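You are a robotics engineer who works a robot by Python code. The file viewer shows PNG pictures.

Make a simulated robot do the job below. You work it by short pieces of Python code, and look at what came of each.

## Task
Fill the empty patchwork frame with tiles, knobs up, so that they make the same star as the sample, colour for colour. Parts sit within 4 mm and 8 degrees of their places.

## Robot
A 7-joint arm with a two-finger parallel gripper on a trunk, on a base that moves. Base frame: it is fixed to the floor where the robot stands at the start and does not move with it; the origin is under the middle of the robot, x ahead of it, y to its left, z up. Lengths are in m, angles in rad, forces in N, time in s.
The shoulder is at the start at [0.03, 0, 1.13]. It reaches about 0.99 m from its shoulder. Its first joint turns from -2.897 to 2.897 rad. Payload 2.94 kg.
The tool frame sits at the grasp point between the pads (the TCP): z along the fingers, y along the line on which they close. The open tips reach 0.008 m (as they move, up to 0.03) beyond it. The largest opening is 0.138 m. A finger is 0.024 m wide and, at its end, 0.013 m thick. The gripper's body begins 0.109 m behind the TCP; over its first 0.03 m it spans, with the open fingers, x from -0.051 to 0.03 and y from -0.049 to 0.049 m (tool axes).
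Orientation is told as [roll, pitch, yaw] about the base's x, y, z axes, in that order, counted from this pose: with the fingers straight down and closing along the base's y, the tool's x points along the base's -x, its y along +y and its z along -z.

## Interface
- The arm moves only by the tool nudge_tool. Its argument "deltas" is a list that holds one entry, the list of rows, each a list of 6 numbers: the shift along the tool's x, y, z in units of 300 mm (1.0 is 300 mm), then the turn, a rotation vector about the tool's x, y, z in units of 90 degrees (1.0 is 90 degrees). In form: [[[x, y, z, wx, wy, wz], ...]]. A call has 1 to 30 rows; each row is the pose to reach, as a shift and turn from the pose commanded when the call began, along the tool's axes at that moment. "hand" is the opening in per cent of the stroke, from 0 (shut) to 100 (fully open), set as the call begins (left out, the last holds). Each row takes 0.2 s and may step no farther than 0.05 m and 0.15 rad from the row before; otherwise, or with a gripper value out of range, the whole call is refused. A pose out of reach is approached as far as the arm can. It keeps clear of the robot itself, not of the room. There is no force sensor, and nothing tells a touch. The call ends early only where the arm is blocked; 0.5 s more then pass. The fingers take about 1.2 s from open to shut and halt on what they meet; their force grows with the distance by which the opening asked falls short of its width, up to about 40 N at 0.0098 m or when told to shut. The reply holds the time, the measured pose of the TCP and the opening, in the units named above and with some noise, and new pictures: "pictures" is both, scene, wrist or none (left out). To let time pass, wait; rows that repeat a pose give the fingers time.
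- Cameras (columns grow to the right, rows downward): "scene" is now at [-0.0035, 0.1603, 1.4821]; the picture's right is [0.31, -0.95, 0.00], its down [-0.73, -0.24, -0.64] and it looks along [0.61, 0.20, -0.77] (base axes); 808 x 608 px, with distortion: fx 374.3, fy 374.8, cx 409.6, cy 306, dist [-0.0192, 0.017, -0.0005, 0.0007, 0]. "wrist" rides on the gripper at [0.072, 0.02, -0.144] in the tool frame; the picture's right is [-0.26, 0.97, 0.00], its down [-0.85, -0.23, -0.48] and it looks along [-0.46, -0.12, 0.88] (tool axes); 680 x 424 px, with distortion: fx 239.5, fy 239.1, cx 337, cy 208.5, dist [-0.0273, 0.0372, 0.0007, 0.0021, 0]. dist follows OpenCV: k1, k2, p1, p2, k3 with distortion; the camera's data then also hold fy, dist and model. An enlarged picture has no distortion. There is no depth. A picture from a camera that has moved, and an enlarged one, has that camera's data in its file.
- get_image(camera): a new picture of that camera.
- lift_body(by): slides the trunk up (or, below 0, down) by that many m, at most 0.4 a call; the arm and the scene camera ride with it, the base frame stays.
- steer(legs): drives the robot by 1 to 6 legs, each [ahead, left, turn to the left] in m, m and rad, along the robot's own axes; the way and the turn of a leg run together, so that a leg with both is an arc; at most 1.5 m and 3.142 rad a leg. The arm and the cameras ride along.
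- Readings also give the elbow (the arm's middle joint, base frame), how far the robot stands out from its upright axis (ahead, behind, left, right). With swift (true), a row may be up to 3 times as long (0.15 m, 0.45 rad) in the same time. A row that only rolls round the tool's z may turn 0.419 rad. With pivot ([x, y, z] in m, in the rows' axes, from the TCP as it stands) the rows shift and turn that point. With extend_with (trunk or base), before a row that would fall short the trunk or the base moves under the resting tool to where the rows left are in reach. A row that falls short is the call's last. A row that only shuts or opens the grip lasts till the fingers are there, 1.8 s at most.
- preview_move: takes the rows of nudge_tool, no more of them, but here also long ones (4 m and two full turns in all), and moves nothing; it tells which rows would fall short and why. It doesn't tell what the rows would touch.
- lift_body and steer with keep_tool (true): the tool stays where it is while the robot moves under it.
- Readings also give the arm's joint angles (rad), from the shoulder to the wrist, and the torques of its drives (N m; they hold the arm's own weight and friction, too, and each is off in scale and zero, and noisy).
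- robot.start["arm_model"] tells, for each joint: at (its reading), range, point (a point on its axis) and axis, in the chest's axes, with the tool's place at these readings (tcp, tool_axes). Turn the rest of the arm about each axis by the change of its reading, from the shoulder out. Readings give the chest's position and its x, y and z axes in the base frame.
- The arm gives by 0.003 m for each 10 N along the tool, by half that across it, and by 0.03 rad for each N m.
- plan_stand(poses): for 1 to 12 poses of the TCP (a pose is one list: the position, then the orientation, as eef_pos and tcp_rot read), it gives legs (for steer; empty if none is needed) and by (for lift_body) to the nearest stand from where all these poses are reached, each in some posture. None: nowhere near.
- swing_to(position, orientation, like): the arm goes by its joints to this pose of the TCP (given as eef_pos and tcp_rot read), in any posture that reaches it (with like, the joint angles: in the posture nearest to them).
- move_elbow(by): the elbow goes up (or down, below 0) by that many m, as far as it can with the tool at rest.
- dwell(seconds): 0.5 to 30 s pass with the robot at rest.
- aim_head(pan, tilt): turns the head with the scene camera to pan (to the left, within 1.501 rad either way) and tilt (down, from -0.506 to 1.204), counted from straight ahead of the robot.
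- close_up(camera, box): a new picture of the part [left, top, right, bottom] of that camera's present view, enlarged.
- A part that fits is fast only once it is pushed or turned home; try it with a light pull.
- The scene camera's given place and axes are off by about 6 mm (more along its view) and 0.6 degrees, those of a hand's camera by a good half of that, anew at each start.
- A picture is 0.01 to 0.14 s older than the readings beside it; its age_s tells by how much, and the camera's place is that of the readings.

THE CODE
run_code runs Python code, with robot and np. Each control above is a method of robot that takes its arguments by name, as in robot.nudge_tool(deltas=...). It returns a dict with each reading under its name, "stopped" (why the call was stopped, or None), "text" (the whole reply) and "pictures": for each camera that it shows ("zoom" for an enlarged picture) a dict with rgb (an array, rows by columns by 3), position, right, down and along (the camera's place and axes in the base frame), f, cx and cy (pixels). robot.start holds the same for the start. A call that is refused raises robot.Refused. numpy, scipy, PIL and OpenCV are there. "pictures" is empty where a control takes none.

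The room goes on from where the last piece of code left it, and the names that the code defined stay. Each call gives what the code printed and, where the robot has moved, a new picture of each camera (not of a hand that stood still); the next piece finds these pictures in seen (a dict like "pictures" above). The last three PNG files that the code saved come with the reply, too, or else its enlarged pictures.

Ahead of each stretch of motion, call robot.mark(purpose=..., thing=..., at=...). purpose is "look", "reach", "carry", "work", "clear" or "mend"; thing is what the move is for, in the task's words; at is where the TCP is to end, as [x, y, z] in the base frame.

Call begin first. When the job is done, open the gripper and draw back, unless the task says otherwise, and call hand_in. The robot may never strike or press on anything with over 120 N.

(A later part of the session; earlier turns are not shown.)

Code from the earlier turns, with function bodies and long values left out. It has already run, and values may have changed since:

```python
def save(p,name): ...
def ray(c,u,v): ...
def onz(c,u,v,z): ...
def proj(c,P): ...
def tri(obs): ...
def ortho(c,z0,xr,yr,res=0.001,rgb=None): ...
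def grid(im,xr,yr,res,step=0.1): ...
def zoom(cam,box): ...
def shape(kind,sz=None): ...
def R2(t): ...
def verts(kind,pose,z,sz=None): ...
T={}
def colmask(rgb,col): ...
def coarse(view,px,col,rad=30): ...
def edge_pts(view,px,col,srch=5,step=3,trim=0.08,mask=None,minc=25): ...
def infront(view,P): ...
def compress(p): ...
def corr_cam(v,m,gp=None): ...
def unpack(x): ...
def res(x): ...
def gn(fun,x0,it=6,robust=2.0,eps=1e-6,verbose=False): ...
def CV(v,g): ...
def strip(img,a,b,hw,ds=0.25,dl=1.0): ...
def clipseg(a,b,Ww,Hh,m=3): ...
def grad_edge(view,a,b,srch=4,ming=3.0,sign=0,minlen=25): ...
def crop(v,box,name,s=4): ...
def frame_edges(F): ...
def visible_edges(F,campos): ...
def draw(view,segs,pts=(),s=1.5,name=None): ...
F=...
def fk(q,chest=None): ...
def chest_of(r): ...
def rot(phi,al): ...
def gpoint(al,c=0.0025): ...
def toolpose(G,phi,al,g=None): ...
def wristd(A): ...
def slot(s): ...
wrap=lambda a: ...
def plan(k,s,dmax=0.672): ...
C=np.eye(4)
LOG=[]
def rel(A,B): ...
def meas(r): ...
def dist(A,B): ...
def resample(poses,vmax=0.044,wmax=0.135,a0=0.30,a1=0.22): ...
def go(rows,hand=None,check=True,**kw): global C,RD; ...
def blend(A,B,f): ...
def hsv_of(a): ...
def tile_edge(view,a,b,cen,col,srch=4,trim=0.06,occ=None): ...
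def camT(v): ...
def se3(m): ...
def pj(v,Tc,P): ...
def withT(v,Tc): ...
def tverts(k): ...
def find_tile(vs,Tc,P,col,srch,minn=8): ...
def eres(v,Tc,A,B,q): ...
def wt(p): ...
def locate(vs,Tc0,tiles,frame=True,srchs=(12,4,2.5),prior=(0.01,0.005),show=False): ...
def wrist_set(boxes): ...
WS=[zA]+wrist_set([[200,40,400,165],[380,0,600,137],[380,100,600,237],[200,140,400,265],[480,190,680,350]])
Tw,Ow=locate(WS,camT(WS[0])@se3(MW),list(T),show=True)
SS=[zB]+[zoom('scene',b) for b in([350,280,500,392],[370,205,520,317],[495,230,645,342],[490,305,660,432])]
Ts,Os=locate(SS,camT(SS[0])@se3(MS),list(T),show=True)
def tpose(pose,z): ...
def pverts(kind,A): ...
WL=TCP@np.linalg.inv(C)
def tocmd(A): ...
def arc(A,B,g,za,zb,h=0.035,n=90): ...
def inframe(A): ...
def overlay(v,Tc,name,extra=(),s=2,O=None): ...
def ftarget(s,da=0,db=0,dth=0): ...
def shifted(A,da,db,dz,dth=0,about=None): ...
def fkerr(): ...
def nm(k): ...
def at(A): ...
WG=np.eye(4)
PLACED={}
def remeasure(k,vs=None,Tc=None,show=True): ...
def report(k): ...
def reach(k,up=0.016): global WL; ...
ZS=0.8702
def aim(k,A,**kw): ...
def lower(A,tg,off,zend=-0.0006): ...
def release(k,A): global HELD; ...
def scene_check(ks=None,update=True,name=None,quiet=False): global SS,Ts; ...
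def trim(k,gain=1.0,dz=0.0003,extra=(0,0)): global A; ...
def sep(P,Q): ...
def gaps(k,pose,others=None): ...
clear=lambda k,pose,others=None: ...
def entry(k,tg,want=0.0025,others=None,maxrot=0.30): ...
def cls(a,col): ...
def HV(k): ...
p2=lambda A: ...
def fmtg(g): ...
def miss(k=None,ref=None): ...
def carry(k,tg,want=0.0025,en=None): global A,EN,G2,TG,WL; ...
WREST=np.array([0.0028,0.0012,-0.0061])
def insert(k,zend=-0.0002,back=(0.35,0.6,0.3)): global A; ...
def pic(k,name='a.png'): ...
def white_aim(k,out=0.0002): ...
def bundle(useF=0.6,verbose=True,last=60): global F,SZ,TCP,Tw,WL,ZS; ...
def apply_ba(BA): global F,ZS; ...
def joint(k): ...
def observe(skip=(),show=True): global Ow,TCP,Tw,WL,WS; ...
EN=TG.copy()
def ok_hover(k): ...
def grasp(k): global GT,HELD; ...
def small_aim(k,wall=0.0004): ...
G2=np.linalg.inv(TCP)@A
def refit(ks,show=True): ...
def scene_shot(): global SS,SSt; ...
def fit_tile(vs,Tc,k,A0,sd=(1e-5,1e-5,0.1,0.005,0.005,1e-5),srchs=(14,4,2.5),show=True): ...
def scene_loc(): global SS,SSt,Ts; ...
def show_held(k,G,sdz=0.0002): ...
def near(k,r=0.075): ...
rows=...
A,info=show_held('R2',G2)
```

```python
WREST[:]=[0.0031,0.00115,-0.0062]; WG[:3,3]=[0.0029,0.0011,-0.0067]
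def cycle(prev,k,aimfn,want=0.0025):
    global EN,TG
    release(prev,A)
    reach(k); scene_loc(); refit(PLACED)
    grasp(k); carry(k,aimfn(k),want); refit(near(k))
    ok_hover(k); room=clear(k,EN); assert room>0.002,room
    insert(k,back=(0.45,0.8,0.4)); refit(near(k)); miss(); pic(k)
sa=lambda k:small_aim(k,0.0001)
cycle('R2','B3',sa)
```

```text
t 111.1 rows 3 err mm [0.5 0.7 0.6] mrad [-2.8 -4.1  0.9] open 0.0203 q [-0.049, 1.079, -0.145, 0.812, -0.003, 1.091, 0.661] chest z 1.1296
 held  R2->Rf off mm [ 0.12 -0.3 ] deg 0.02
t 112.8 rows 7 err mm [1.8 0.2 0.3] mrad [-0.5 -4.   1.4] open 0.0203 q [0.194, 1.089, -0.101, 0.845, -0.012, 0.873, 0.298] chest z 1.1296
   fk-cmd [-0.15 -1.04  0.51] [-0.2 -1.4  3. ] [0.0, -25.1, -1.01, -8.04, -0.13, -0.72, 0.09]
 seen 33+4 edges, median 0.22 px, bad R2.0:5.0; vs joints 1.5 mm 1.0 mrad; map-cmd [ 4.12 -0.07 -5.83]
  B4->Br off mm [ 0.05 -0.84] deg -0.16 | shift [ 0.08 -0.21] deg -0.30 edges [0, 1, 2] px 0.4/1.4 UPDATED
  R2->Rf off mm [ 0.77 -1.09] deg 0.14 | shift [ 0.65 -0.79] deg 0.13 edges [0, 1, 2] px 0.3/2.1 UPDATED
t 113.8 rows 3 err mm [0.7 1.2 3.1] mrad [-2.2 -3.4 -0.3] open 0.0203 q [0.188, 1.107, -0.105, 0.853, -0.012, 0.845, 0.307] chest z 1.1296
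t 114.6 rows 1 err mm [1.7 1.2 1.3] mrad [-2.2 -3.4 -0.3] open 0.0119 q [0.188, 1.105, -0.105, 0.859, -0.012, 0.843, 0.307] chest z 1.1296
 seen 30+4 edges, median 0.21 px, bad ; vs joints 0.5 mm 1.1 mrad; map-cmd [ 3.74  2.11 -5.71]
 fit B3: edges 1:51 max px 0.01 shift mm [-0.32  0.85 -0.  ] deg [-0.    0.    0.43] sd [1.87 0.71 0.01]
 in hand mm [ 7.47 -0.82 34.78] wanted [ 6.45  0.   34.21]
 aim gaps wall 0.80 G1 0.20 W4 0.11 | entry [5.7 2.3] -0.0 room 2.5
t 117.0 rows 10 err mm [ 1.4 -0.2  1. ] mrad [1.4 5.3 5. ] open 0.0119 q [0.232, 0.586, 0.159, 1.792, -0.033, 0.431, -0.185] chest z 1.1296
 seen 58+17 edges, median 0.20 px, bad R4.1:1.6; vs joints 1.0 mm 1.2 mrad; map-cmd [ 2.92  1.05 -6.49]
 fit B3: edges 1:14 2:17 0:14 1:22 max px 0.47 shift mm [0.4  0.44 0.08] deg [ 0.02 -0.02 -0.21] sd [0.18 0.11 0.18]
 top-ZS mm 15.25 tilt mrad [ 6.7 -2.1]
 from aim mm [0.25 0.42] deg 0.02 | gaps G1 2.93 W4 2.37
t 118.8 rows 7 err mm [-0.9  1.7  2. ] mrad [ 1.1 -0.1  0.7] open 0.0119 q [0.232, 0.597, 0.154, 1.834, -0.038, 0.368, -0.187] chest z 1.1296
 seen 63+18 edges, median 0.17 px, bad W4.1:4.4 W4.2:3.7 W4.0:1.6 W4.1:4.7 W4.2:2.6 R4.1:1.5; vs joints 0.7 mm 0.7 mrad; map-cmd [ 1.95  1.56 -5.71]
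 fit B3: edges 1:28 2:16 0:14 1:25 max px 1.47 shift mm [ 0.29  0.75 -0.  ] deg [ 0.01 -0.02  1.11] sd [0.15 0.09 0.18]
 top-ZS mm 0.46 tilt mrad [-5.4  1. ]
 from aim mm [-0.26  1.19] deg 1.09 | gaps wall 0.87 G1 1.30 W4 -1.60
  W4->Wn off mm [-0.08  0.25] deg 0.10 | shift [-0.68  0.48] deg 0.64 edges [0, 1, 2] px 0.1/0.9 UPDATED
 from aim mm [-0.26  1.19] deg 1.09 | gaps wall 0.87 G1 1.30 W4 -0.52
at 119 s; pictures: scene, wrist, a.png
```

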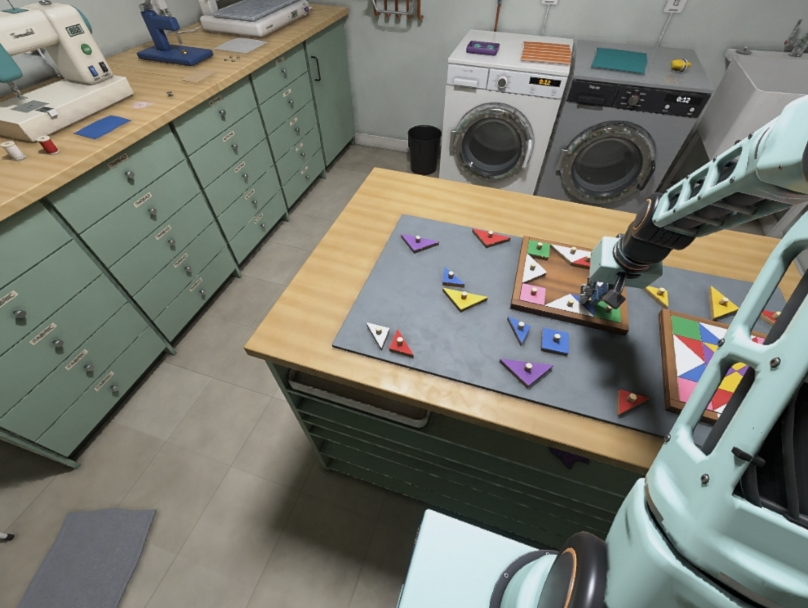

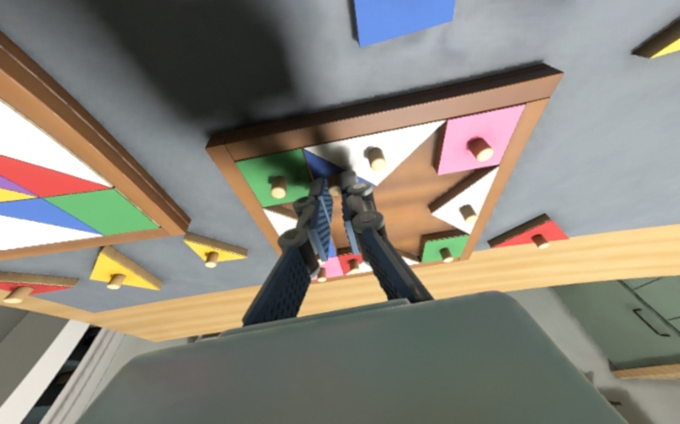

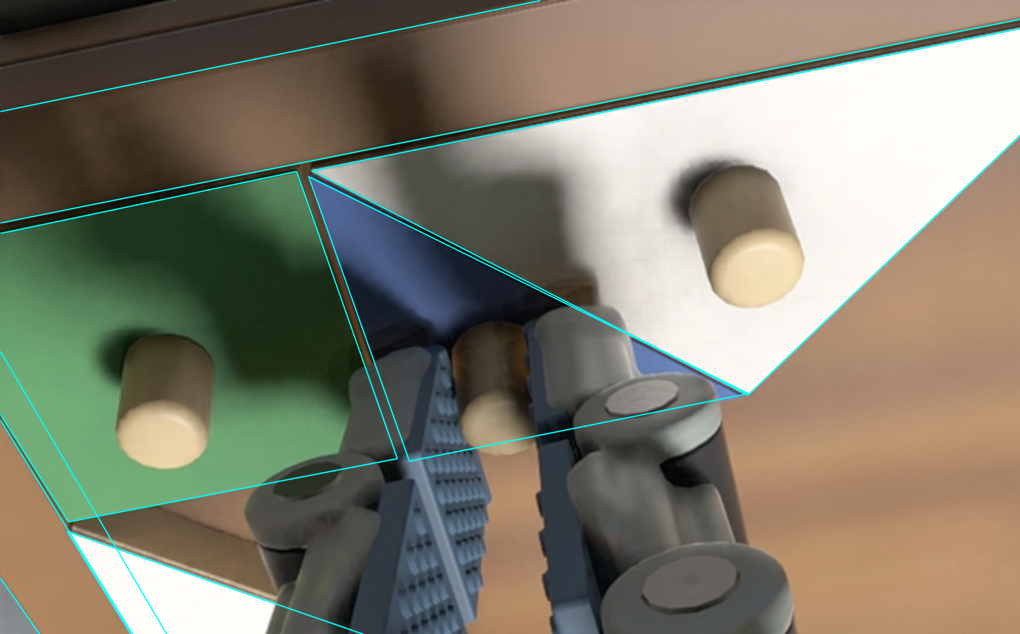

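```python
_cls1=cls
def cls(a,col):
    if col=='B':
        H,S,V=hsv_of(a); return (S>0.4)&(((np.abs(H-221)<13)&(V>0.3))|((np.abs(H-226)<11)&(V>0.13)))
    if col=='R':
        H,S,V=hsv_of(a); hd=np.abs((H+180)%360-180); return (S>0.5)&(((hd<11)&(V>0.22))|((hd<7)&(V>0.13)))
    return _cls1(a,col)
sa=lambda k:small_aim(k,0.0003)
cycle('B3','R1',sa)
```

```text
t 120.0 rows 3 err mm [0.5 1.4 0.7] mrad [0.5 1.8 0.7] open 0.0201 q [0.236, 0.565, 0.159, 1.829, -0.035, 0.405, -0.187] chest z 1.1295
 held  B3->Bn off mm [-0.41  0.99] deg 1.09
t 123.1 rows 13 err mm [ 0.8  1.7 -0.3] mrad [-3.1  1.9 -1.3] open 0.0201 q [-0.555, 0.529, 0.185, 1.878, -0.136, 0.749, 0.553] chest z 1.1296
   fk-cmd [-0.14  1.08  1.  ] [-1.6  1.9 -2.6] [0.8, -16.58, 1.19, -5.88, 0.07, -0.17, -0.05]
 seen 18+0 edges, median 0.22 px, bad ; vs joints 0.7 mm 0.9 mrad; map-cmd [ 2.53  3.   -6.66]
  W1->Wr off mm [ 0.47 -0.19] deg 0.01 | shift [0.03 1.99] deg -0.91 edges [1] px 0.0/0.0
  R2->Rf off mm [ 0.77 -1.09] deg 0.14 | shift [-0.74  2.13] deg 0.00 edges [1, 2] px 0.1/0.1
  B3->Bn off mm [-0.41  0.99] deg 1.09 | shift [0.44 0.54] deg -0.79 edges [0, 1] px 0.1/0.1
t 124.0 rows 3 err mm [-0.3 -0.1  0.2] mrad [-1.3  2.7 -1.3] open 0.0201 q [-0.538, 0.555, 0.204, 1.892, -0.164, 0.712, 0.574] chest z 1.1291
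t 124.8 rows 1 err mm [-0.3 -0.1  0.2] mrad [-3.1  1.9 -1.3] open 0.0121 q [-0.538, 0.555, 0.204, 1.892, -0.164, 0.712, 0.574] chest z 1.1291
 seen 14+0 edges, median 0.21 px, bad ; vs joints 1.1 mm 0.8 mrad; map-cmd [ 1.29  2.04 -6.46]
 fit R1: edges 0:74 1:34 max px 0.02 shift mm [-0.13  0.01 -0.  ] deg [-0.   -0.   -0.02] sd [0.04 0.09 0.01]
 in hand mm [-1.03 -0.31 32.49] wanted [ 0.  0. 32.]
 aim gaps wall 0.30 G1 0.93 W1 0.89 B4 1.55 B3 2.99 | entry [1.5 3.8] 0.0 room 2.5
t 128.1 rows 15 err mm [-1.  -1.  -0.3] mrad [ 2.5 -3.6 -2.1] open 0.0121 q [0.185, 0.881, 0.11, 1.19, -0.098, 1.077, -0.34] chest z 1.1291
 seen 60+15 edges, median 0.28 px, bad R2.2:1.7 B3.0:3.0 B3.2:2.4 B3.1:2.5 B3.0:2.2 B3.2:2.1 B4.2:1.9 R4.1:2.0; vs joints 1.0 mm 2.6 mrad; map-cmd [ 2.69  0.4  -8.12]
 fit R1: edges 0:56 1:31 0:12 1:10 2:13 max px 0.58 shift mm [ 0.02 -0.11 -0.12] deg [ 0.01 -0.01  0.17] sd [0.07 0.08 0.15]
 top-ZS mm 13.45 tilt mrad [ 0.7 -1. ]
 from aim mm [-0.36 -0.73] deg 0.15 | gaps wall 3.32 G1 2.22 W1 2.15 B4 3.00 B3 2.21
  B4->Br off mm [ 0.05 -0.84] deg -0.16 | shift [0.61 0.03] deg 0.94 edges [0, 2] px 1.0/1.6
  B3->Bn off mm [-0.22  0.62] deg -0.10 | shift [ 0.19 -0.37] deg -1.20 edges [0, 1, 2] px 0.1/2.4 UPDATED
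t 129.8 rows 7 err mm [ 0.7 -0.5  0.7] mrad [ 3.5 -2.9  0.8] open 0.0121 q [0.19, 0.897, 0.108, 1.199, -0.099, 1.052, -0.346] chest z 1.1291
 seen 59+16 edges, median 0.26 px, bad R2.2:1.8 B3.1:2.4 B3.1:2.0 B4.2:2.0 R4.1:2.2; vs joints 1.0 mm 1.7 mrad; map-cmd [ 3.61  0.88 -6.82]
 fit R1: edges 0:9 1:32 1:14 2:13 max px 0.32 shift mm [ 0.3   0.05 -0.07] deg [-0.01 -0.01  0.05] sd [0.09 0.1  0.16]
 top-ZS mm 0.27 tilt mrad [ 0.  -1.3]
 from aim mm [ 1.02 -0.23] deg 0.18 | gaps wall 0.01 G1 2.05 W1 -0.10 B4 0.83 B3 2.53
  B4->Br off mm [ 0.72 -0.73] deg -0.05 | shift [0.67 0.11] deg 0.11 edges [0, 2] px 0.6/2.2 UPDATED
 from aim mm [ 1.02 -0.23] deg 0.18 | gaps wall 0.01 G1 2.05 W1 -0.10 B4 1.31 B3 2.53
at 130 s; pictures: scene, wrist, a.png
```

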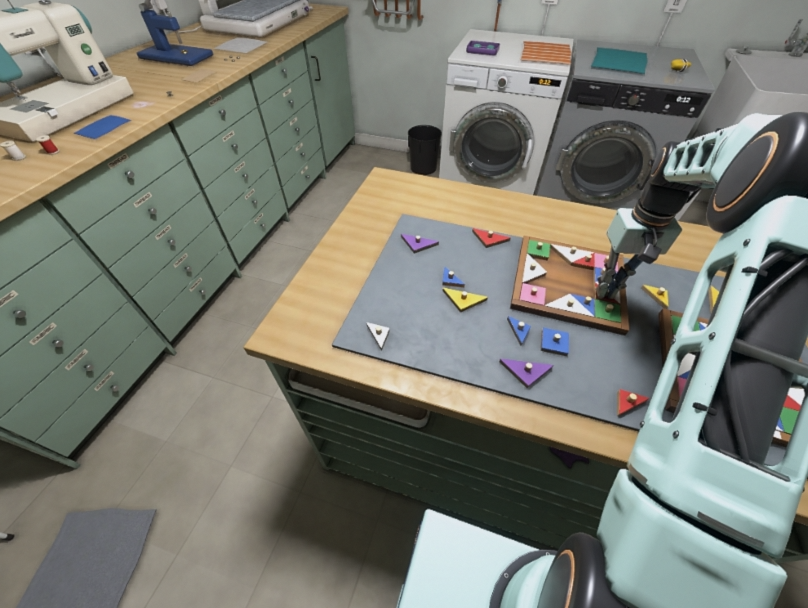

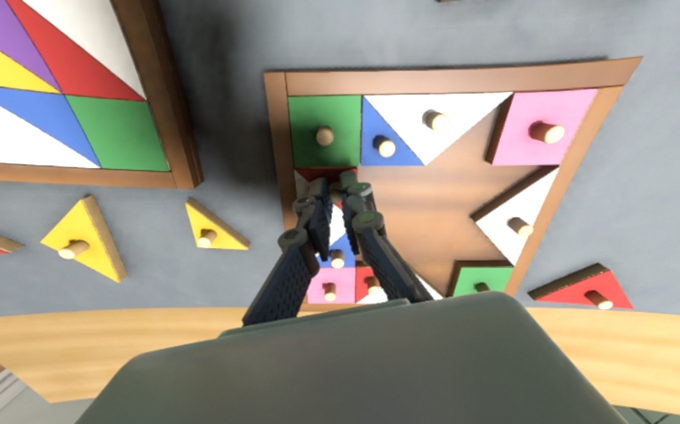

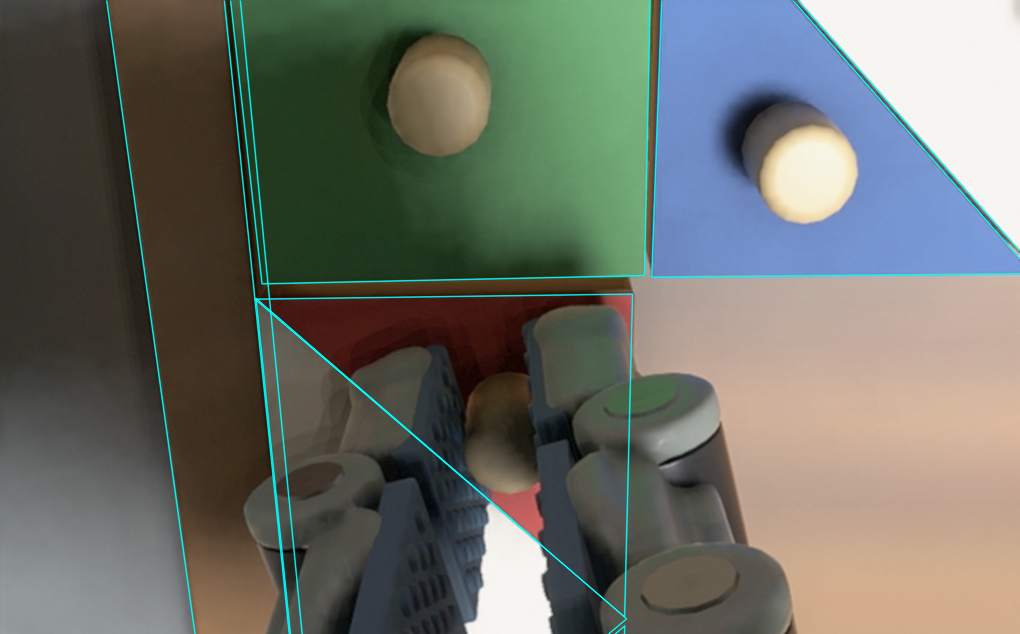

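```python
cycle('R1','B1',sa)
```

```text
t 131.0 rows 3 err mm [ 0.4 -0.6  0.1] mrad [ 3.5 -2.9  0.8] open 0.0204 q [0.192, 0.876, 0.11, 1.19, -0.098, 1.082, -0.347] chest z 1.1291
 held  R1->Rr off mm [ 1.02 -0.88] deg 0.18
t 133.7 rows 11 err mm [-1.1  0.9  1.2] mrad [-4.6  0.6 -2. ] open 0.0204 q [-0.372, 0.759, 0.096, 1.445, -0.14, 0.777, 0.265] chest z 1.1291
   fk-cmd [-2.05 -0.1   2.59] [-4.5  2.7 -2. ] [1.01, -20.42, 0.6, -7.1, -0.03, -0.48, -0.05]
 seen 38+4 edges, median 0.23 px, bad R1.2:3.2 B4.0:2.1 B4.1:2.5; vs joints 0.7 mm 1.2 mrad; map-cmd [ 1.12  2.28 -4.87]
  B4->Br off mm [-1.28  0.36] deg 0.00 | shift [-2.    1.09] deg 0.05 edges [0, 1] px 0.1/0.1 UPDATED
  B3->Bn off mm [-0.12  1.46] deg -0.09 | shift [0.11 0.84] deg 0.01 edges [0, 1] px 0.1/0.2 UPDATED
  R1->Rr off mm [ 1.02 -0.88] deg 0.18 | shift [1.17 1.53] deg -0.36 edges [1, 2] px 0.1/0.1
t 134.7 rows 3 err mm [-0.4 -0.2 -0.3] mrad [-4.6  0.6 -2. ] open 0.0204 q [-0.37, 0.787, 0.093, 1.452, -0.143, 0.742, 0.264] chest z 1.1291
t 135.5 rows 1 err mm [-0.5 -0.3 -0.3] mrad [-4.6  0.6 -2. ] open 0.0118 q [-0.37, 0.787, 0.093, 1.452, -0.143, 0.74, 0.264] chest z 1.1291
 seen 22+4 edges, median 0.19 px, bad ; vs joints 0.6 mm 1.9 mrad; map-cmd [ 1.3   0.86 -7.11]
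 fit B1: edges 0:74 1:27 max px 0.01 shift mm [ 0.25 -1.09  0.  ] deg [-0.    0.    0.29] sd [0.05 0.1  0.01]
 in hand mm [ 3.1  -0.38 32.63] wanted [ 3.99  0.   33.46]
 aim gaps wall 0.30 G2 1.06 W2 1.11 R2 2.52 | entry [-3.4 -1.4] -0.0 room 2.5
t 138.2 rows 11 err mm [0.8 0.1 0.9] mrad [ 1.3  2.8 -2.7] open 0.0118 q [0.0, 1.049, 0.079, 0.866, -0.066, 1.059, -0.045] chest z 1.1291
 seen 53+16 edges, median 0.35 px, bad R1.2:2.6 G2.2:1.5 R2.2:4.7 R2.2:3.5 B3.2:3.4 B4.0:2.9 B4.0:2.8 B4.2:3.9 Ys.1:4.6; vs joints 0.5 mm 1.5 mrad; map-cmd [ 3.53  1.28 -6.03]
 fit B1: edges 0:40 1:21 0:10 max px 0.67 shift mm [ 0.05 -0.11 -0.15] deg [ 0.02 -0.01  0.01] sd [0.13 0.11 0.18]
 top-ZS mm 15.52 tilt mrad [ 1.2 -0.7]
 from aim mm [ 0.64 -0.04] deg -0.06 | gaps wall 3.04 G2 2.58 W2 1.99 R2 3.47
  R2->Rf off mm [ 0.77 -1.09] deg 0.14 | shift [-1.03  0.99] deg 0.11 edges [1, 2] px 0.6/3.2
t 139.8 rows 7 err mm [-2.4 -0.9  2. ] mrad [ 0.6  1.5 -3.2] open 0.0118 q [-0.002, 1.073, 0.077, 0.866, -0.068, 1.035, -0.044] chest z 1.1291
 seen 53+16 edges, median 0.30 px, bad R1.0:1.6 R1.2:3.3 G2.2:2.1 R2.2:5.0 R2.2:3.7 B3.2:4.0 B4.0:2.9 B4.0:2.9 B4.2:4.1; vs joints 1.3 mm 0.9 mrad; map-cmd [ 2.15  0.78 -6.25]
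 fit B1: edges 0:14 1:9 0:9 max px 0.36 shift mm [ 0.05 -0.07 -0.08] deg [ 0.01 -0.01 -0.06] sd [0.13 0.15 0.18]
 top-ZS mm -0.43 tilt mrad [ 0.3 -0.7]
 from aim mm [-1.2  -0.23] deg -0.11 | gaps wall 1.46 G2 1.33 W2 1.73 R2 3.28
  R2->Rf off mm [ 0.77 -1.09] deg 0.14 | shift [-0.69  0.18] deg 0.99 edges [0] px 1.8/3.4
 from aim mm [-1.2  -0.23] deg -0.11 | gaps wall 1.46 G2 1.33 W2 1.73 R2 3.28
at 140 s; pictures: scene, wrist, a.png
```

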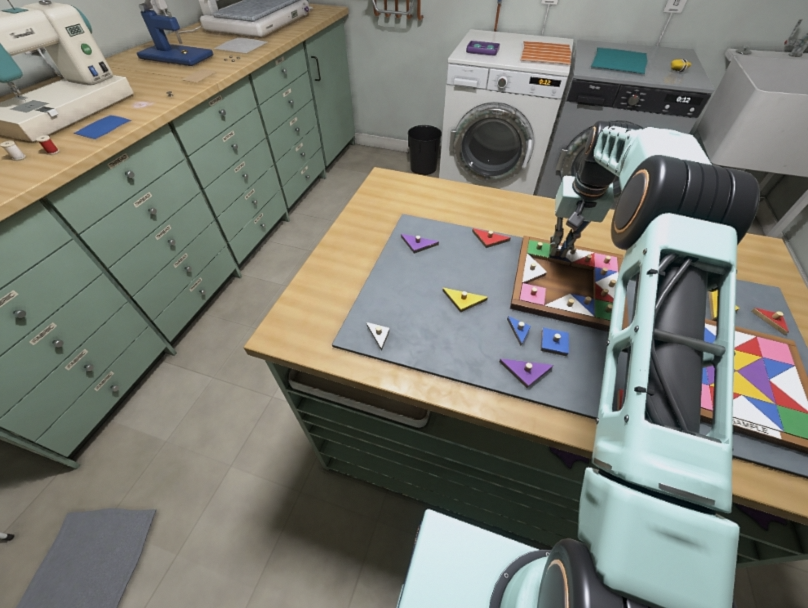

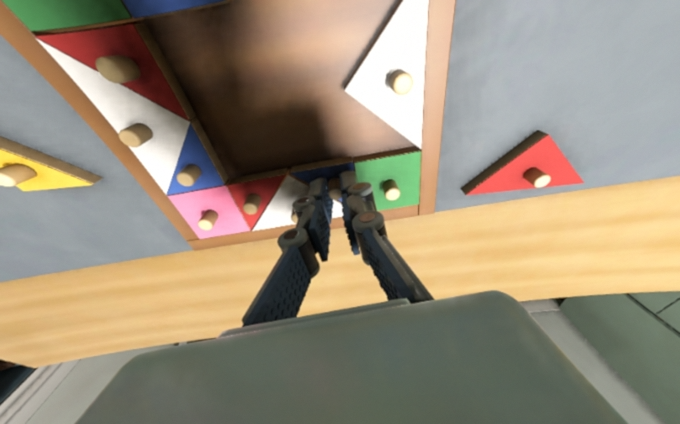

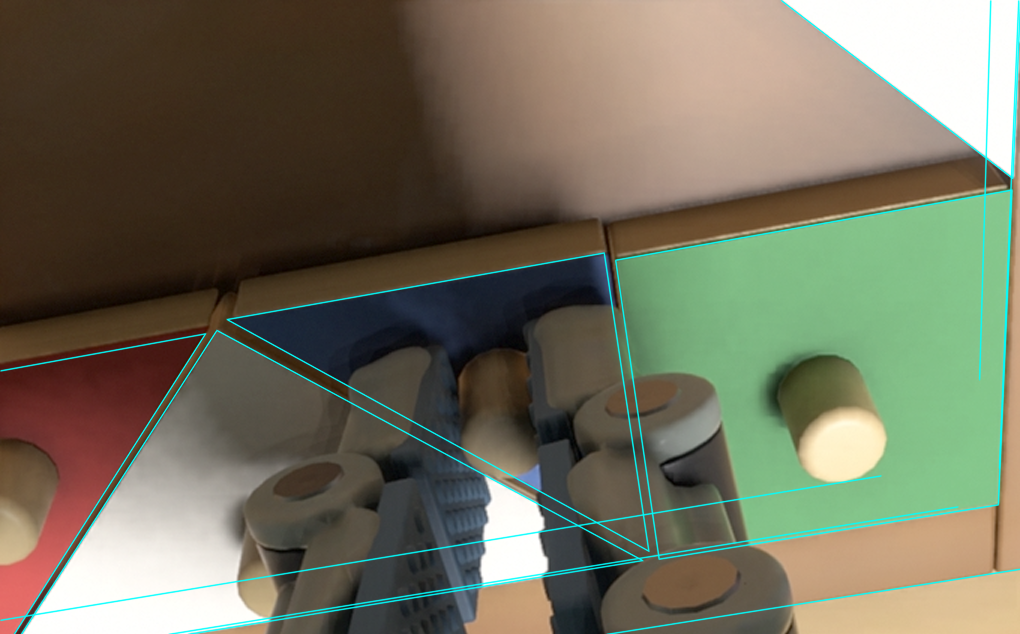

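```python
def find_tile(vs,Tc,P,col,srch,minn=8):
    out=[]
    for v in vs:
        if ((P-Tc[:3,3])@Tc[:3,2]).min()<0.03: continue
        px=pj(v,Tc,P); Hh,Ww=v['rgb'].shape[:2]
        if px[:,0].max()<0 or px[:,1].max()<0 or px[:,0].min()>Ww or px[:,1].min()>Hh: continue
        for i in range(len(px)):
            j=(i+1)%len(px); p=tile_edge(v,px[i],px[j],px.mean(0),col,srch)
            if len(p)>=minn:
                q=compress(p)[0]; dz=np.array([0,0,0.0006])
                band=max(0,(eres(v,Tc,P[i]-dz,P[j]-dz,q)-eres(v,Tc,P[i],P[j],q)).mean())  # px of painted side in view
                p=p.view(Pts); p.band=band; out.append((v,i,p,q))
    return out
class Pts(np.ndarray): band=0.0
def wt(p): return 1/np.hypot(0.3/min(1,np.sqrt(len(p)/30)),0.5*getattr(p,'band',0.0))
for o in find_tile(WS,Tw,tverts('G2'),'G',3): print(o[1],len(o[2]),round(o[2].band,2),eres(o[0],Tw,tverts('G2')[o[1]],tverts('G2')[(o[1]+1)%4],o[3]).round(2))
T['B4']['pose']=ftarget('Br',0.00005,-0.0007,0); T['B3']['pose']=ftarget('Bn',-0.0002,0.0006,0); T['R2']['pose']=ftarget('Rf',0.0002,-0.0004,0)
for kk in('B4','B3','R2'): T[kk]['ver']+=1
rows=[shifted(C,0.0005,0,0.0004),shifted(C,0.0012,0.0001,0.0004),shifted(C,0.0014,0.0001,0.0001)]
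robot.mark(purpose='carry',thing=nm('B1'),at=at(rows[-1]))
go(rows); observe(); A,info=show_held('B1',G2); miss(); pic('B1')
```

```text
0 19 0 [-0.07 -0.1 ]
1 65 1.45 [0.17 0.01]
2 12 0.08 [-2.25 -1.06]
3 50 0 [0.47 0.46]
0 46 0 [0.25 0.15]
1 58 1.09 [0.25 0.14]
2 9 0.06 [-0.9  -0.65]
3 38 0 [0.43 0.4 ]
t 140.7 rows 3 err mm [-1.4  1.1  0.6] mrad [ 0.7  4.6 -2. ] open 0.0118 q [-0.002, 1.084, 0.079, 0.845, -0.066, 1.049, -0.047] chest z 1.1291
 seen 54+16 edges, median 0.38 px, bad R1.2:3.1 G1.3:2.2 R2.2:2.6 R2.0:2.5 R2.0:2.4 R2.2:1.7; vs joints 1.0 mm 1.1 mrad; map-cmd [ 2.37  1.05 -6.25]
 fit B1: edges 0:18 1:14 max px 0.01 shift mm [ 0.03 -0.08  0.  ] deg [ 0.   -0.   -0.08] sd [0.17 0.18 0.2 ]
 top-ZS mm -0.26 tilt mrad [ 4.  -1.8]
 from aim mm [0.34 0.16] deg -0.01 | gaps wall -0.05 G2 0.91 W2 0.98 R2 2.65
at 141 s; pictures: scene, wrist, a.png
```

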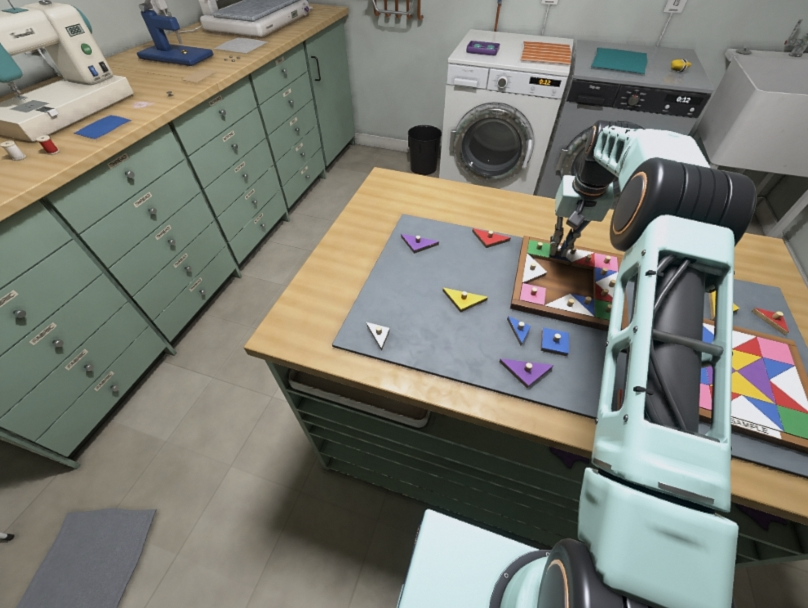

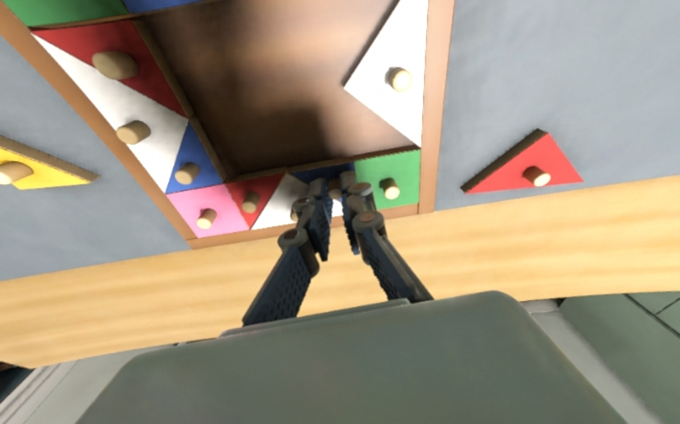

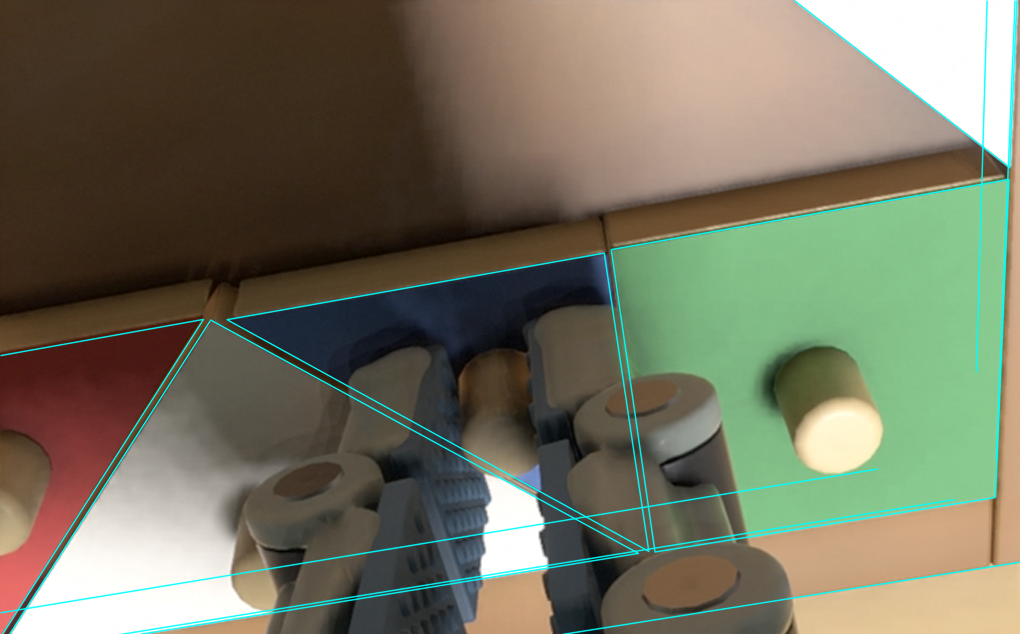

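```python
def refit(ks,show=True,wrist=True,force=False):
    for k in ks:
        c=np.r_[T[k]['pose'][:2],ZS]; w=Tw[:3,3]-c; gs=[]
        if wrist and np.linalg.norm(w[:2])/w[2]<1.0: gs.append((WS,Tw))
        if SSt==LOG[-1][1]['t']: gs.append((SS[:1],Ts))
        if not gs: continue
        A_,info=fit_tile(gs,None,k,tpose(T[k]['pose'],ZS),sd=(1e-5,1e-5,.012,.001,.001,1e-5),srchs=(5,3),show=False)
        if A_ is None: continue
        rr=np.array(info['rr']); ed={o[1] for o,x in zip(info['O'],rr) if x<0.6+o[2].band}
        good=len(ed)>=3 and np.median(rr)<0.7 and info['sd'][3:5].max()<0.00025
        sh=np.linalg.norm(info['m'][3:5])>0.0002 or abs(info['m'][2])>0.005
        if good and (sh or force): T[k]['pose']=p2(A_); T[k]['ver']+=int(sh)
        if show and (sh or force): print(f"  {report(k)} | shift {((info['m'][3:5]@R2(F[2]))*1000).round(2)} deg {np.degrees(info['m'][2]):.2f} edges {sorted(ed)} px {np.median(rr):.1f}/{rr.max():.1f}"+(' UPDATED' if good else ''))
release('B1',A)
reach('R4'); scene_loc(); refit(PLACED,force=True); overlay(SS[0],Ts,'a.png',s=1.5); save(WS[0],'b.png')
```

```text
t 142.0 rows 3 err mm [ 0.6 -0.2  0.5] mrad [ 0.7  4.6 -2. ] open 0.0201 q [-0.003, 1.072, 0.079, 0.819, -0.065, 1.086, -0.047] chest z 1.1291
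 held  B1->Bf off mm [0.99 0.56] deg -0.01
t 145.2 rows 14 err mm [ 1.  -0.6  1.8] mrad [-2.5  2.   1. ] open 0.0201 q [0.663, 1.127, 0.108, 0.796, 0.087, 0.801, -0.429] chest z 1.1291
   fk-cmd [ 0.51 -1.31  2.2 ] [-2.9  3.6  2.3] [0.38, -25.37, 0.85, -8.04, 0.19, -0.89, 0.04]
 seen 16+0 edges, median 0.34 px, bad ; vs joints 1.2 mm 0.4 mrad; map-cmd [ 4.14 -0.12 -6.17]
  K2->nl off mm [ 0.38 -0.24] deg -0.04 | shift [ 0.1  -0.03] deg 0.01 edges [0, 1, 2, 3] px 0.1/0.2 UPDATED
  G1->nr off mm [-0.02  0.27] deg 0.52 | shift [ 0.16 -0.09] deg -0.11 edges [0, 1, 2, 3] px 0.1/0.2 UPDATED
  G2->fl off mm [0.6  0.46] deg -0.08 | shift [ 0.01 -0.4 ] deg 0.02 edges [1, 3] px 0.6/1.0
  K1->fr off mm [ 0.06 -0.15] deg 0.00 | shift [ 0.14 -0.1 ] deg -0.09 edges [0, 1, 2, 3] px 0.1/0.1 UPDATED
  W3->Wl off mm [0.72 0.46] deg -0.01 | shift [ 0.07 -0.01] deg 0.07 edges [0, 1, 2] px 0.1/0.2 UPDATED
  W2->Wf off mm [ 0.34 -0.43] deg 0.10 | shift [0.12 0.01] deg 0.02 edges [0, 1, 2] px 0.0/0.1 UPDATED
  W1->Wr off mm [ 0.54 -0.27] deg -0.00 | shift [ 0.07 -0.08] deg -0.01 edges [0, 1, 2] px 0.0/0.1 UPDATED
  W4->Wn off mm [-0.06  0.26] deg 0.10 | shift [0.02 0.01] deg 0.00 edges [0, 1, 2] px 0.0/0.1 UPDATED
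  B4->Br off mm [ 0.05 -0.7 ] deg 0.00 | shift [0.84 0.03] deg 0.26 edges [0, 2] px 0.4/2.0
  R2->Rf off mm [ 0.2 -0.4] deg 0.00 | shift [ 1.95 -0.71] deg -0.11 edges [0, 1] px 0.4/3.0
  B3->Bn off mm [-0.12  0.61] deg -0.02 | shift [0.08 0.01] deg -0.02 edges [0, 1, 2] px 0.1/1.2 UPDATED
  R1->Rr off mm [ 1.19 -0.74] deg 0.18 | shift [0.17 0.14] deg 0.00 edges [0, 1, 2] px 0.3/0.6 UPDATED
  B1->Bf off mm [2.25 0.59] deg 0.23 | shift [1.25 0.03] deg 0.24 edges [0, 1, 2] px 0.3/1.4 UPDATED
at 145 s; pictures: scene, wrist, a.png, b.png
```

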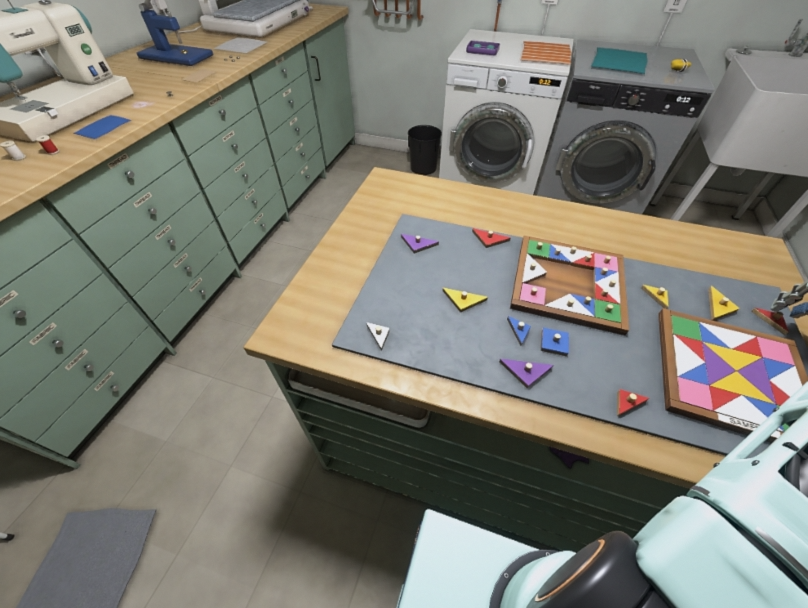

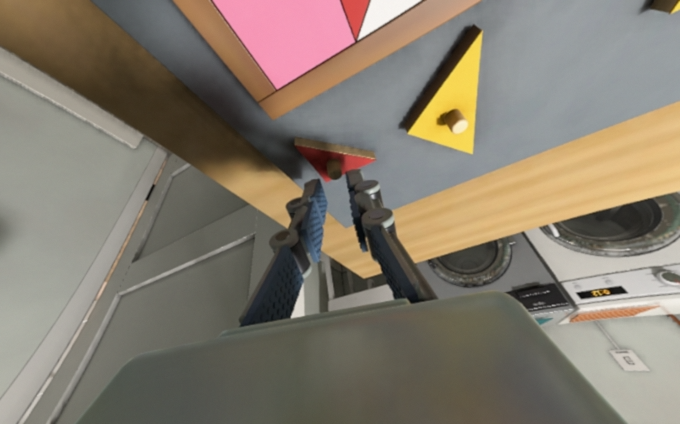

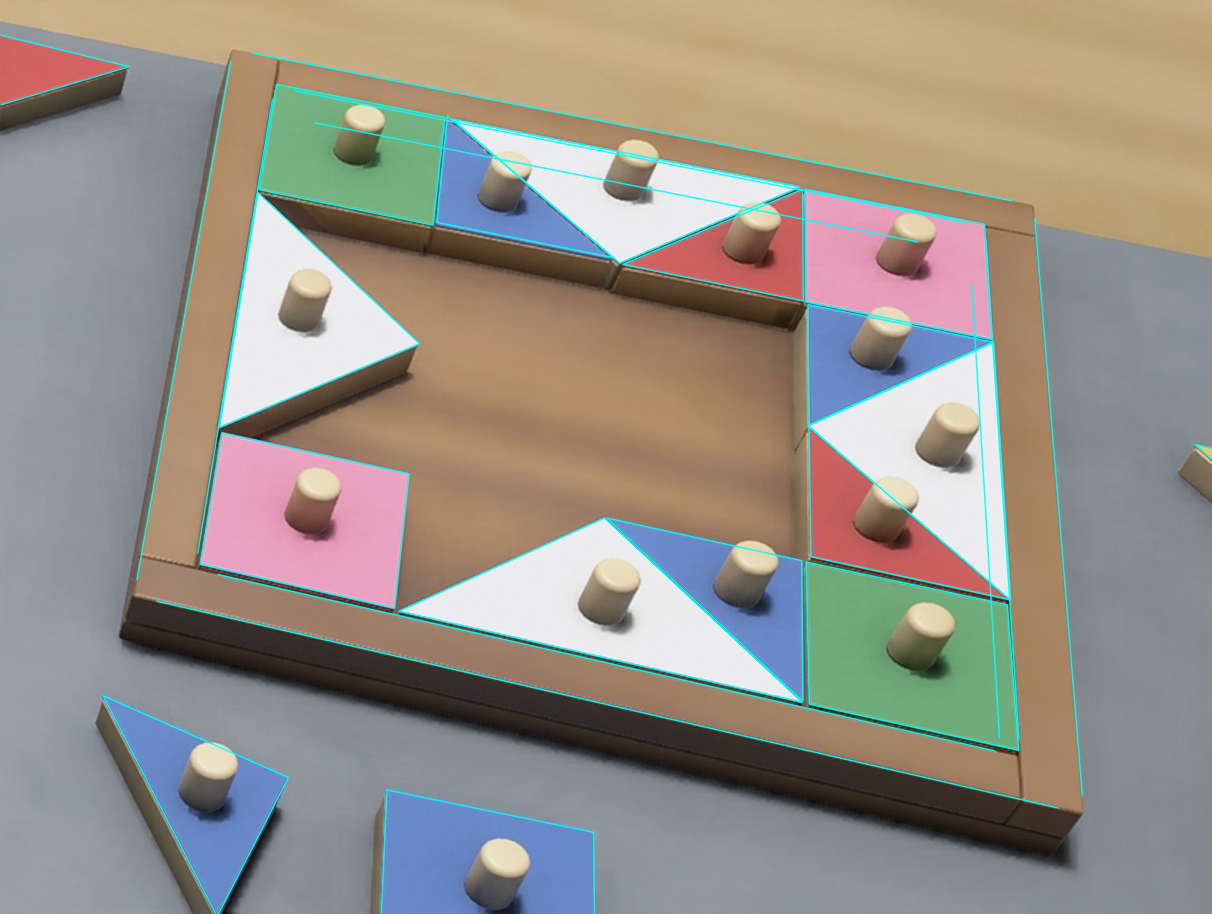

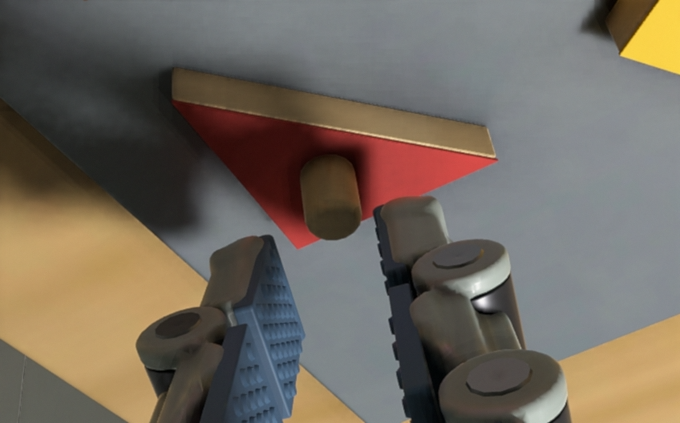

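```python
_ft=find_tile
def find_tile(vs,Tc,P,col,srch,minn=8):
    out=_ft(vs,Tc,P,col,srch,minn)
    if col in 'RB' and len(P)==3 and abs(P[:,2].mean()-ZS)<0.003: out=[o for o in out if o[1]!=1]
    return out
def refit(ks,show=True,wrist=True,force=False):
    for k in ks:
        c=np.r_[T[k]['pose'][:2],ZS]; w=Tw[:3,3]-c; gs=[]
        if wrist and np.linalg.norm(w[:2])/w[2]<1.0: gs.append((WS,Tw))
        if SSt==LOG[-1][1]['t']: gs.append((SS[:1],Ts))
        if not gs: continue
        A_,info=fit_tile(gs,None,k,tpose(T[k]['pose'],ZS),sd=(1e-5,1e-5,.01,.0007,.0007,1e-5),srchs=(5,3),show=False)
        if A_ is None: continue
        rr=np.array(info['rr']); ed={o[1] for o,x in zip(info['O'],rr) if x<0.6+o[2].band}
        good=len(ed)>=(2 if T[k]['kind']=='s' else 3) and np.median(rr)<0.7 and info['sd'][3:5].max()<0.0003
        sh=np.linalg.norm(info['m'][3:5])>0.00025 or abs(info['m'][2])>0.006
        if good and (sh or force): T[k]['pose']=p2(A_); T[k]['ver']+=int(sh)
        if show and (sh or force): print(f"  {report(k)} | shift {((info['m'][3:5]@R2(F[2]))*1000).round(2)} deg {np.degrees(info['m'][2]):.2f} edges {sorted(ed)} px {np.median(rr):.1f}/{rr.max():.1f}"+(' UPDATED' if good else ''))
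T['B1']['pose']=ftarget('Bf',0.001,0.00056,0)
refit([k for k in PLACED if T[k]['kind']=='s'],force=True)
sa=lambda k:small_aim(k,0.0)
k='R4'; grasp(k); carry(k,sa(k)); refit(near(k)); ok_hover(k); assert clear(k,EN)>0.002
insert(k,back=(0.45,0.8,0.4)); refit(near(k)); miss(); pic(k)
```

```text
B4->Br off mm [ 1.04 -0.56] deg 0.24 | shift [0.99 0.14] deg 0.24 edges [0, 2] px 0.2/0.2 UPDATED
  R2->Rf off mm [ 0.18 -1.17] deg -0.11 | shift [-0.02 -0.77] deg -0.11 edges [0, 2] px 0.1/0.1 UPDATED
  B3->Bn off mm [-0.04  0.58] deg 0.01 | shift [ 0.08 -0.03] deg 0.03 edges [0, 2] px 0.0/0.0 UPDATED
  R1->Rr off mm [ 0.93 -0.68] deg 0.23 | shift [-0.26  0.06] deg 0.05 edges [0, 2] px 0.1/0.1 UPDATED
  B1->Bf off mm [1.24 0.65] deg 0.20 | shift [0.24 0.09] deg 0.20 edges [0, 2] px 0.1/0.1 UPDATED
t 146.0 rows 3 err mm [0.5 0.2 1.5] mrad [-2.5  2.   3. ] open 0.0201 q [0.665, 1.145, 0.11, 0.808, 0.089, 0.77, -0.435] chest z 1.1291
t 146.8 rows 1 err mm [0.4 0.1 1.6] mrad [-2.5  2.   3. ] open 0.0121 q [0.665, 1.145, 0.11, 0.808, 0.089, 0.77, -0.435] chest z 1.1291
 seen 4+0 edges, median 0.25 px, bad ; vs joints 0.8 mm 0.1 mrad; map-cmd [ 3.08 -0.42 -5.41]
 fit R4: edges 0:25 1:95 2:30 max px 2.76 shift mm [ 0.16 -1.67  0.  ] deg [ 0.   -0.    0.31] sd [0.14 0.15 0.01]
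 in hand mm [ 7.29 -0.45 36.09] wanted [ 7.02  0.   34.76]
 aim gaps wall 0.00 G2 0.70 W3 0.65 B1 1.36 | entry [-1.8 -4.4] -0.0 room 2.51
t 150.5 rows 16 err mm [-2.3 -0.9  2.9] mrad [ 5.1 -2.9  1. ] open 0.0121 q [-0.271, 0.757, -0.178, 1.508, -0.094, 0.463, 0.463] chest z 1.1299
 seen 59+16 edges, median 0.21 px, bad R1.2:1.5; vs joints 0.7 mm 1.4 mrad; map-cmd [ 0.66  0.51 -4.89]
 fit R4: edges 0:25 1:89 2:27 0:9 1:19 max px 2.48 shift mm [-0.25  0.09  0.09] deg [ 0.02 -0.03 -0.05] sd [0.25 0.16 0.19]
 top-ZS mm 16.91 tilt mrad [-2.5 -5. ]
 from aim mm [-2.44  0.14] deg 0.02 | gaps wall 4.29 G2 4.94 W3 0.67 B1 5.52
t 152.2 rows 7 err mm [-0.4  0.1  1.1] mrad [ 0.4 -2.   2.4] open 0.0121 q [-0.286, 0.801, -0.187, 1.482, -0.099, 0.456, 0.478] chest z 1.1299
 seen 64+13 edges, median 0.29 px, bad R1.2:2.0 G2.1:3.8 G2.2:2.1 G2.1:3.0 G2.2:1.8; vs joints 0.4 mm 0.7 mrad; map-cmd [ 1.78  0.61 -5.42]
 fit R4: edges 0:23 2:15 0:9 max px 0.51 shift mm [ 0.34 -0.02  0.02] deg [ 0.01  0.   -0.17] sd [0.32 0.21 0.19]
 top-ZS mm -0.23 tilt mrad [2.  5.1]
 from aim mm [ 0.13 -0.73] deg -0.07 | gaps wall 0.75 G2 0.59 W3 1.23 B1 1.17
  G2->fl off mm [0.6  0.46] deg -0.08 | shift [-0.26 -0.  ] deg 0.29 edges [1, 3] px 0.3/0.4
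 from aim mm [ 0.13 -0.73] deg -0.07 | gaps wall 0.75 G2 0.59 W3 1.23 B1 1.17
at 152 s; pictures: scene, wrist, a.png
```

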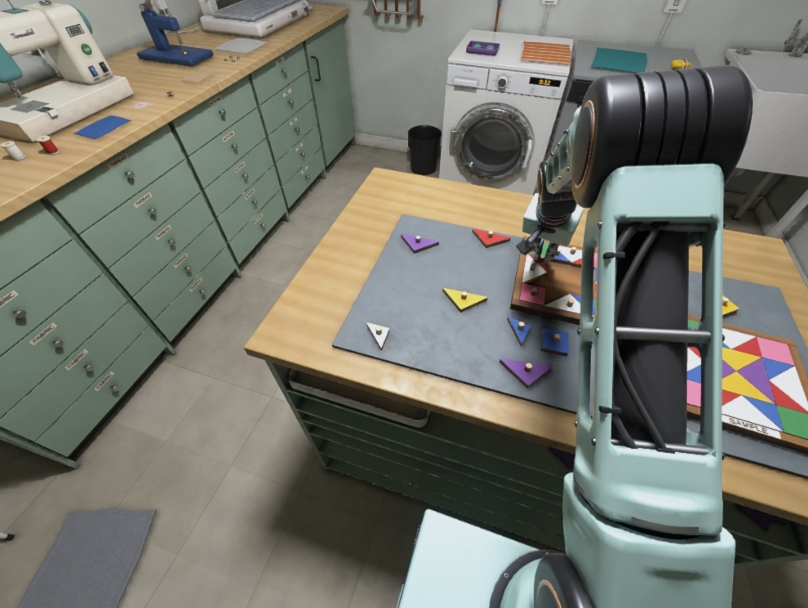

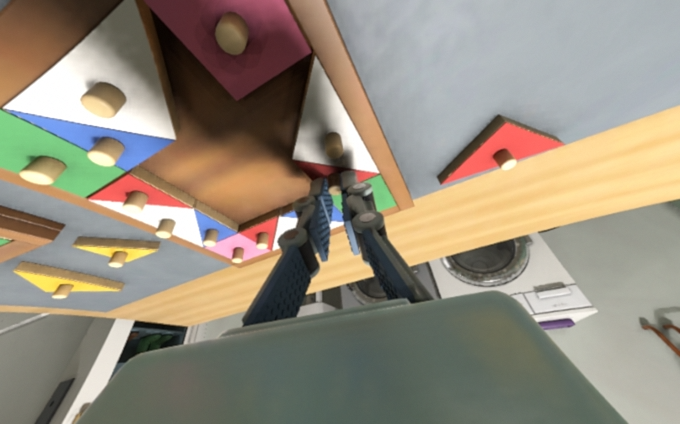

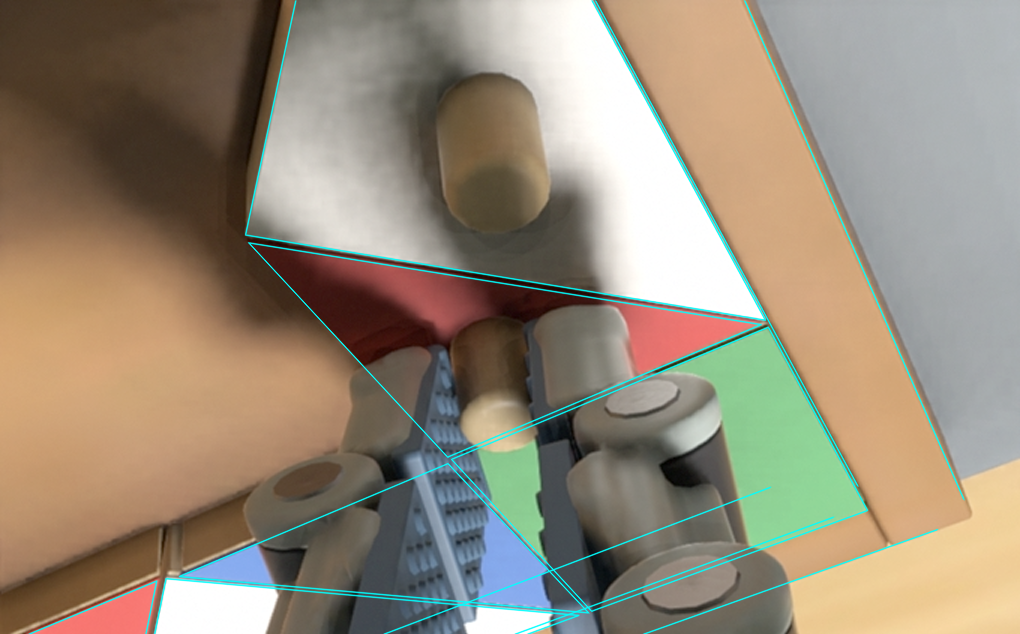

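```python
cycle('R4','R3',sa)
```

```text
t 153.5 rows 3 err mm [-0.8 -0.4  2.5] mrad [ 0.4 -2.   2.4] open 0.0205 q [-0.283, 0.771, -0.185, 1.478, -0.098, 0.489, 0.469] chest z 1.1299
 held  R4->Rl off mm [1.03 0.22] deg -0.07
t 156.2 rows 12 err mm [ 0.6  0.  -0.1] mrad [-1.  1.  4.] open 0.0205 q [0.278, 0.372, -0.065, 2.142, 0.038, 0.63, -0.202] chest z 1.1299
   fk-cmd [-1.61 -2.26  1.02] [-1.   1.6  4.1] [0.3, -13.79, -0.47, -5.72, -0.07, 0.08, 0.08]
 seen 21+4 edges, median 0.24 px, bad ; vs joints 0.5 mm 1.8 mrad; map-cmd [ 2.23 -0.11 -6.22]
  G2->fl off mm [0.6  0.46] deg -0.08 | shift [ 0.   -0.43] deg -0.00 edges [1, 3] px 0.4/1.1
  R4->Rl off mm [0.83 0.55] deg -0.48 | shift [-0.2   0.33] deg -0.41 edges [0, 2] px 0.1/0.2 UPDATED
t 157.2 rows 3 err mm [-1.3 -0.8  2. ] mrad [-1.  1.  4.] open 0.0205 q [0.278, 0.407, -0.063, 2.149, 0.042, 0.588, -0.202] chest z 1.1299
t 157.9 rows 1 err mm [-0.8 -1.   2.1] mrad [-1. -0.  4.] open 0.0119 q [0.278, 0.407, -0.061, 2.147, 0.042, 0.59, -0.202] chest z 1.1299
 seen 16+4 edges, median 0.28 px, bad ; vs joints 0.5 mm 0.3 mrad; map-cmd [ 1.87 -0.15 -5.28]
 fit R3: edges 0:36 1:44 2:12 max px 0.15 shift mm [ 0.06 -1.25  0.  ] deg [-0.   -0.   -0.44] sd [0.06 0.1  0.01]
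 in hand mm [-0.52 -0.36 33.47] wanted [ 0.  0. 32.]
 aim gaps wall -0.00 K2 0.38 W4 0.31 B3 1.93 | entry [ 5.2 -2.1] 0.0 room 2.5
t 160.5 rows 11 err mm [0.7 1.3 0.1] mrad [-1.1 -4.   4.5] open 0.0119 q [-0.04, 0.77, 0.002, 1.393, -0.003, 0.979, 0.145] chest z 1.1299
 seen 52+18 edges, median 0.25 px, bad G2.1:1.6; vs joints 0.8 mm 0.6 mrad; map-cmd [ 3.3   2.22 -6.52]
 fit R3: edges 0:33 1:35 2:12 0:11 1:12 max px 0.28 shift mm [-0.17  0.14  0.11] deg [-0.   -0.02  0.38] sd [0.09 0.09 0.18]
 top-ZS mm 15.28 tilt mrad [-1.7  0.4]
 from aim mm [0.51 1.17] deg 0.50 | gaps wall 5.58 K2 1.22 W4 3.47 B3 4.33
t 162.2 rows 7 err mm [0.8 0.7 1.4] mrad [-0.5 -6.7  2.7] open 0.0119 q [-0.044, 0.777, 0.0, 1.428, -0.002, 0.935, 0.155] chest z 1.1299
 seen 49+18 edges, median 0.24 px, bad ; vs joints 0.6 mm 1.0 mrad; map-cmd [ 3.26  1.31 -5.61]
 fit R3: edges 0:32 2:11 0:15 max px 0.13 shift mm [-0.03  0.48  0.01] deg [ 0.   -0.   -0.08] sd [0.15 0.14 0.2 ]
 top-ZS mm 0.60 tilt mrad [-2.8  0.4]
 from aim mm [0.17 0.42] deg -0.06 | gaps wall 0.19 K2 -0.04 W4 0.69 B3 2.12
 from aim mm [0.17 0.42] deg -0.06 | gaps wall 0.19 K2 -0.04 W4 0.69 B3 2.12
at 162 s; pictures: scene, wrist, a.png
```

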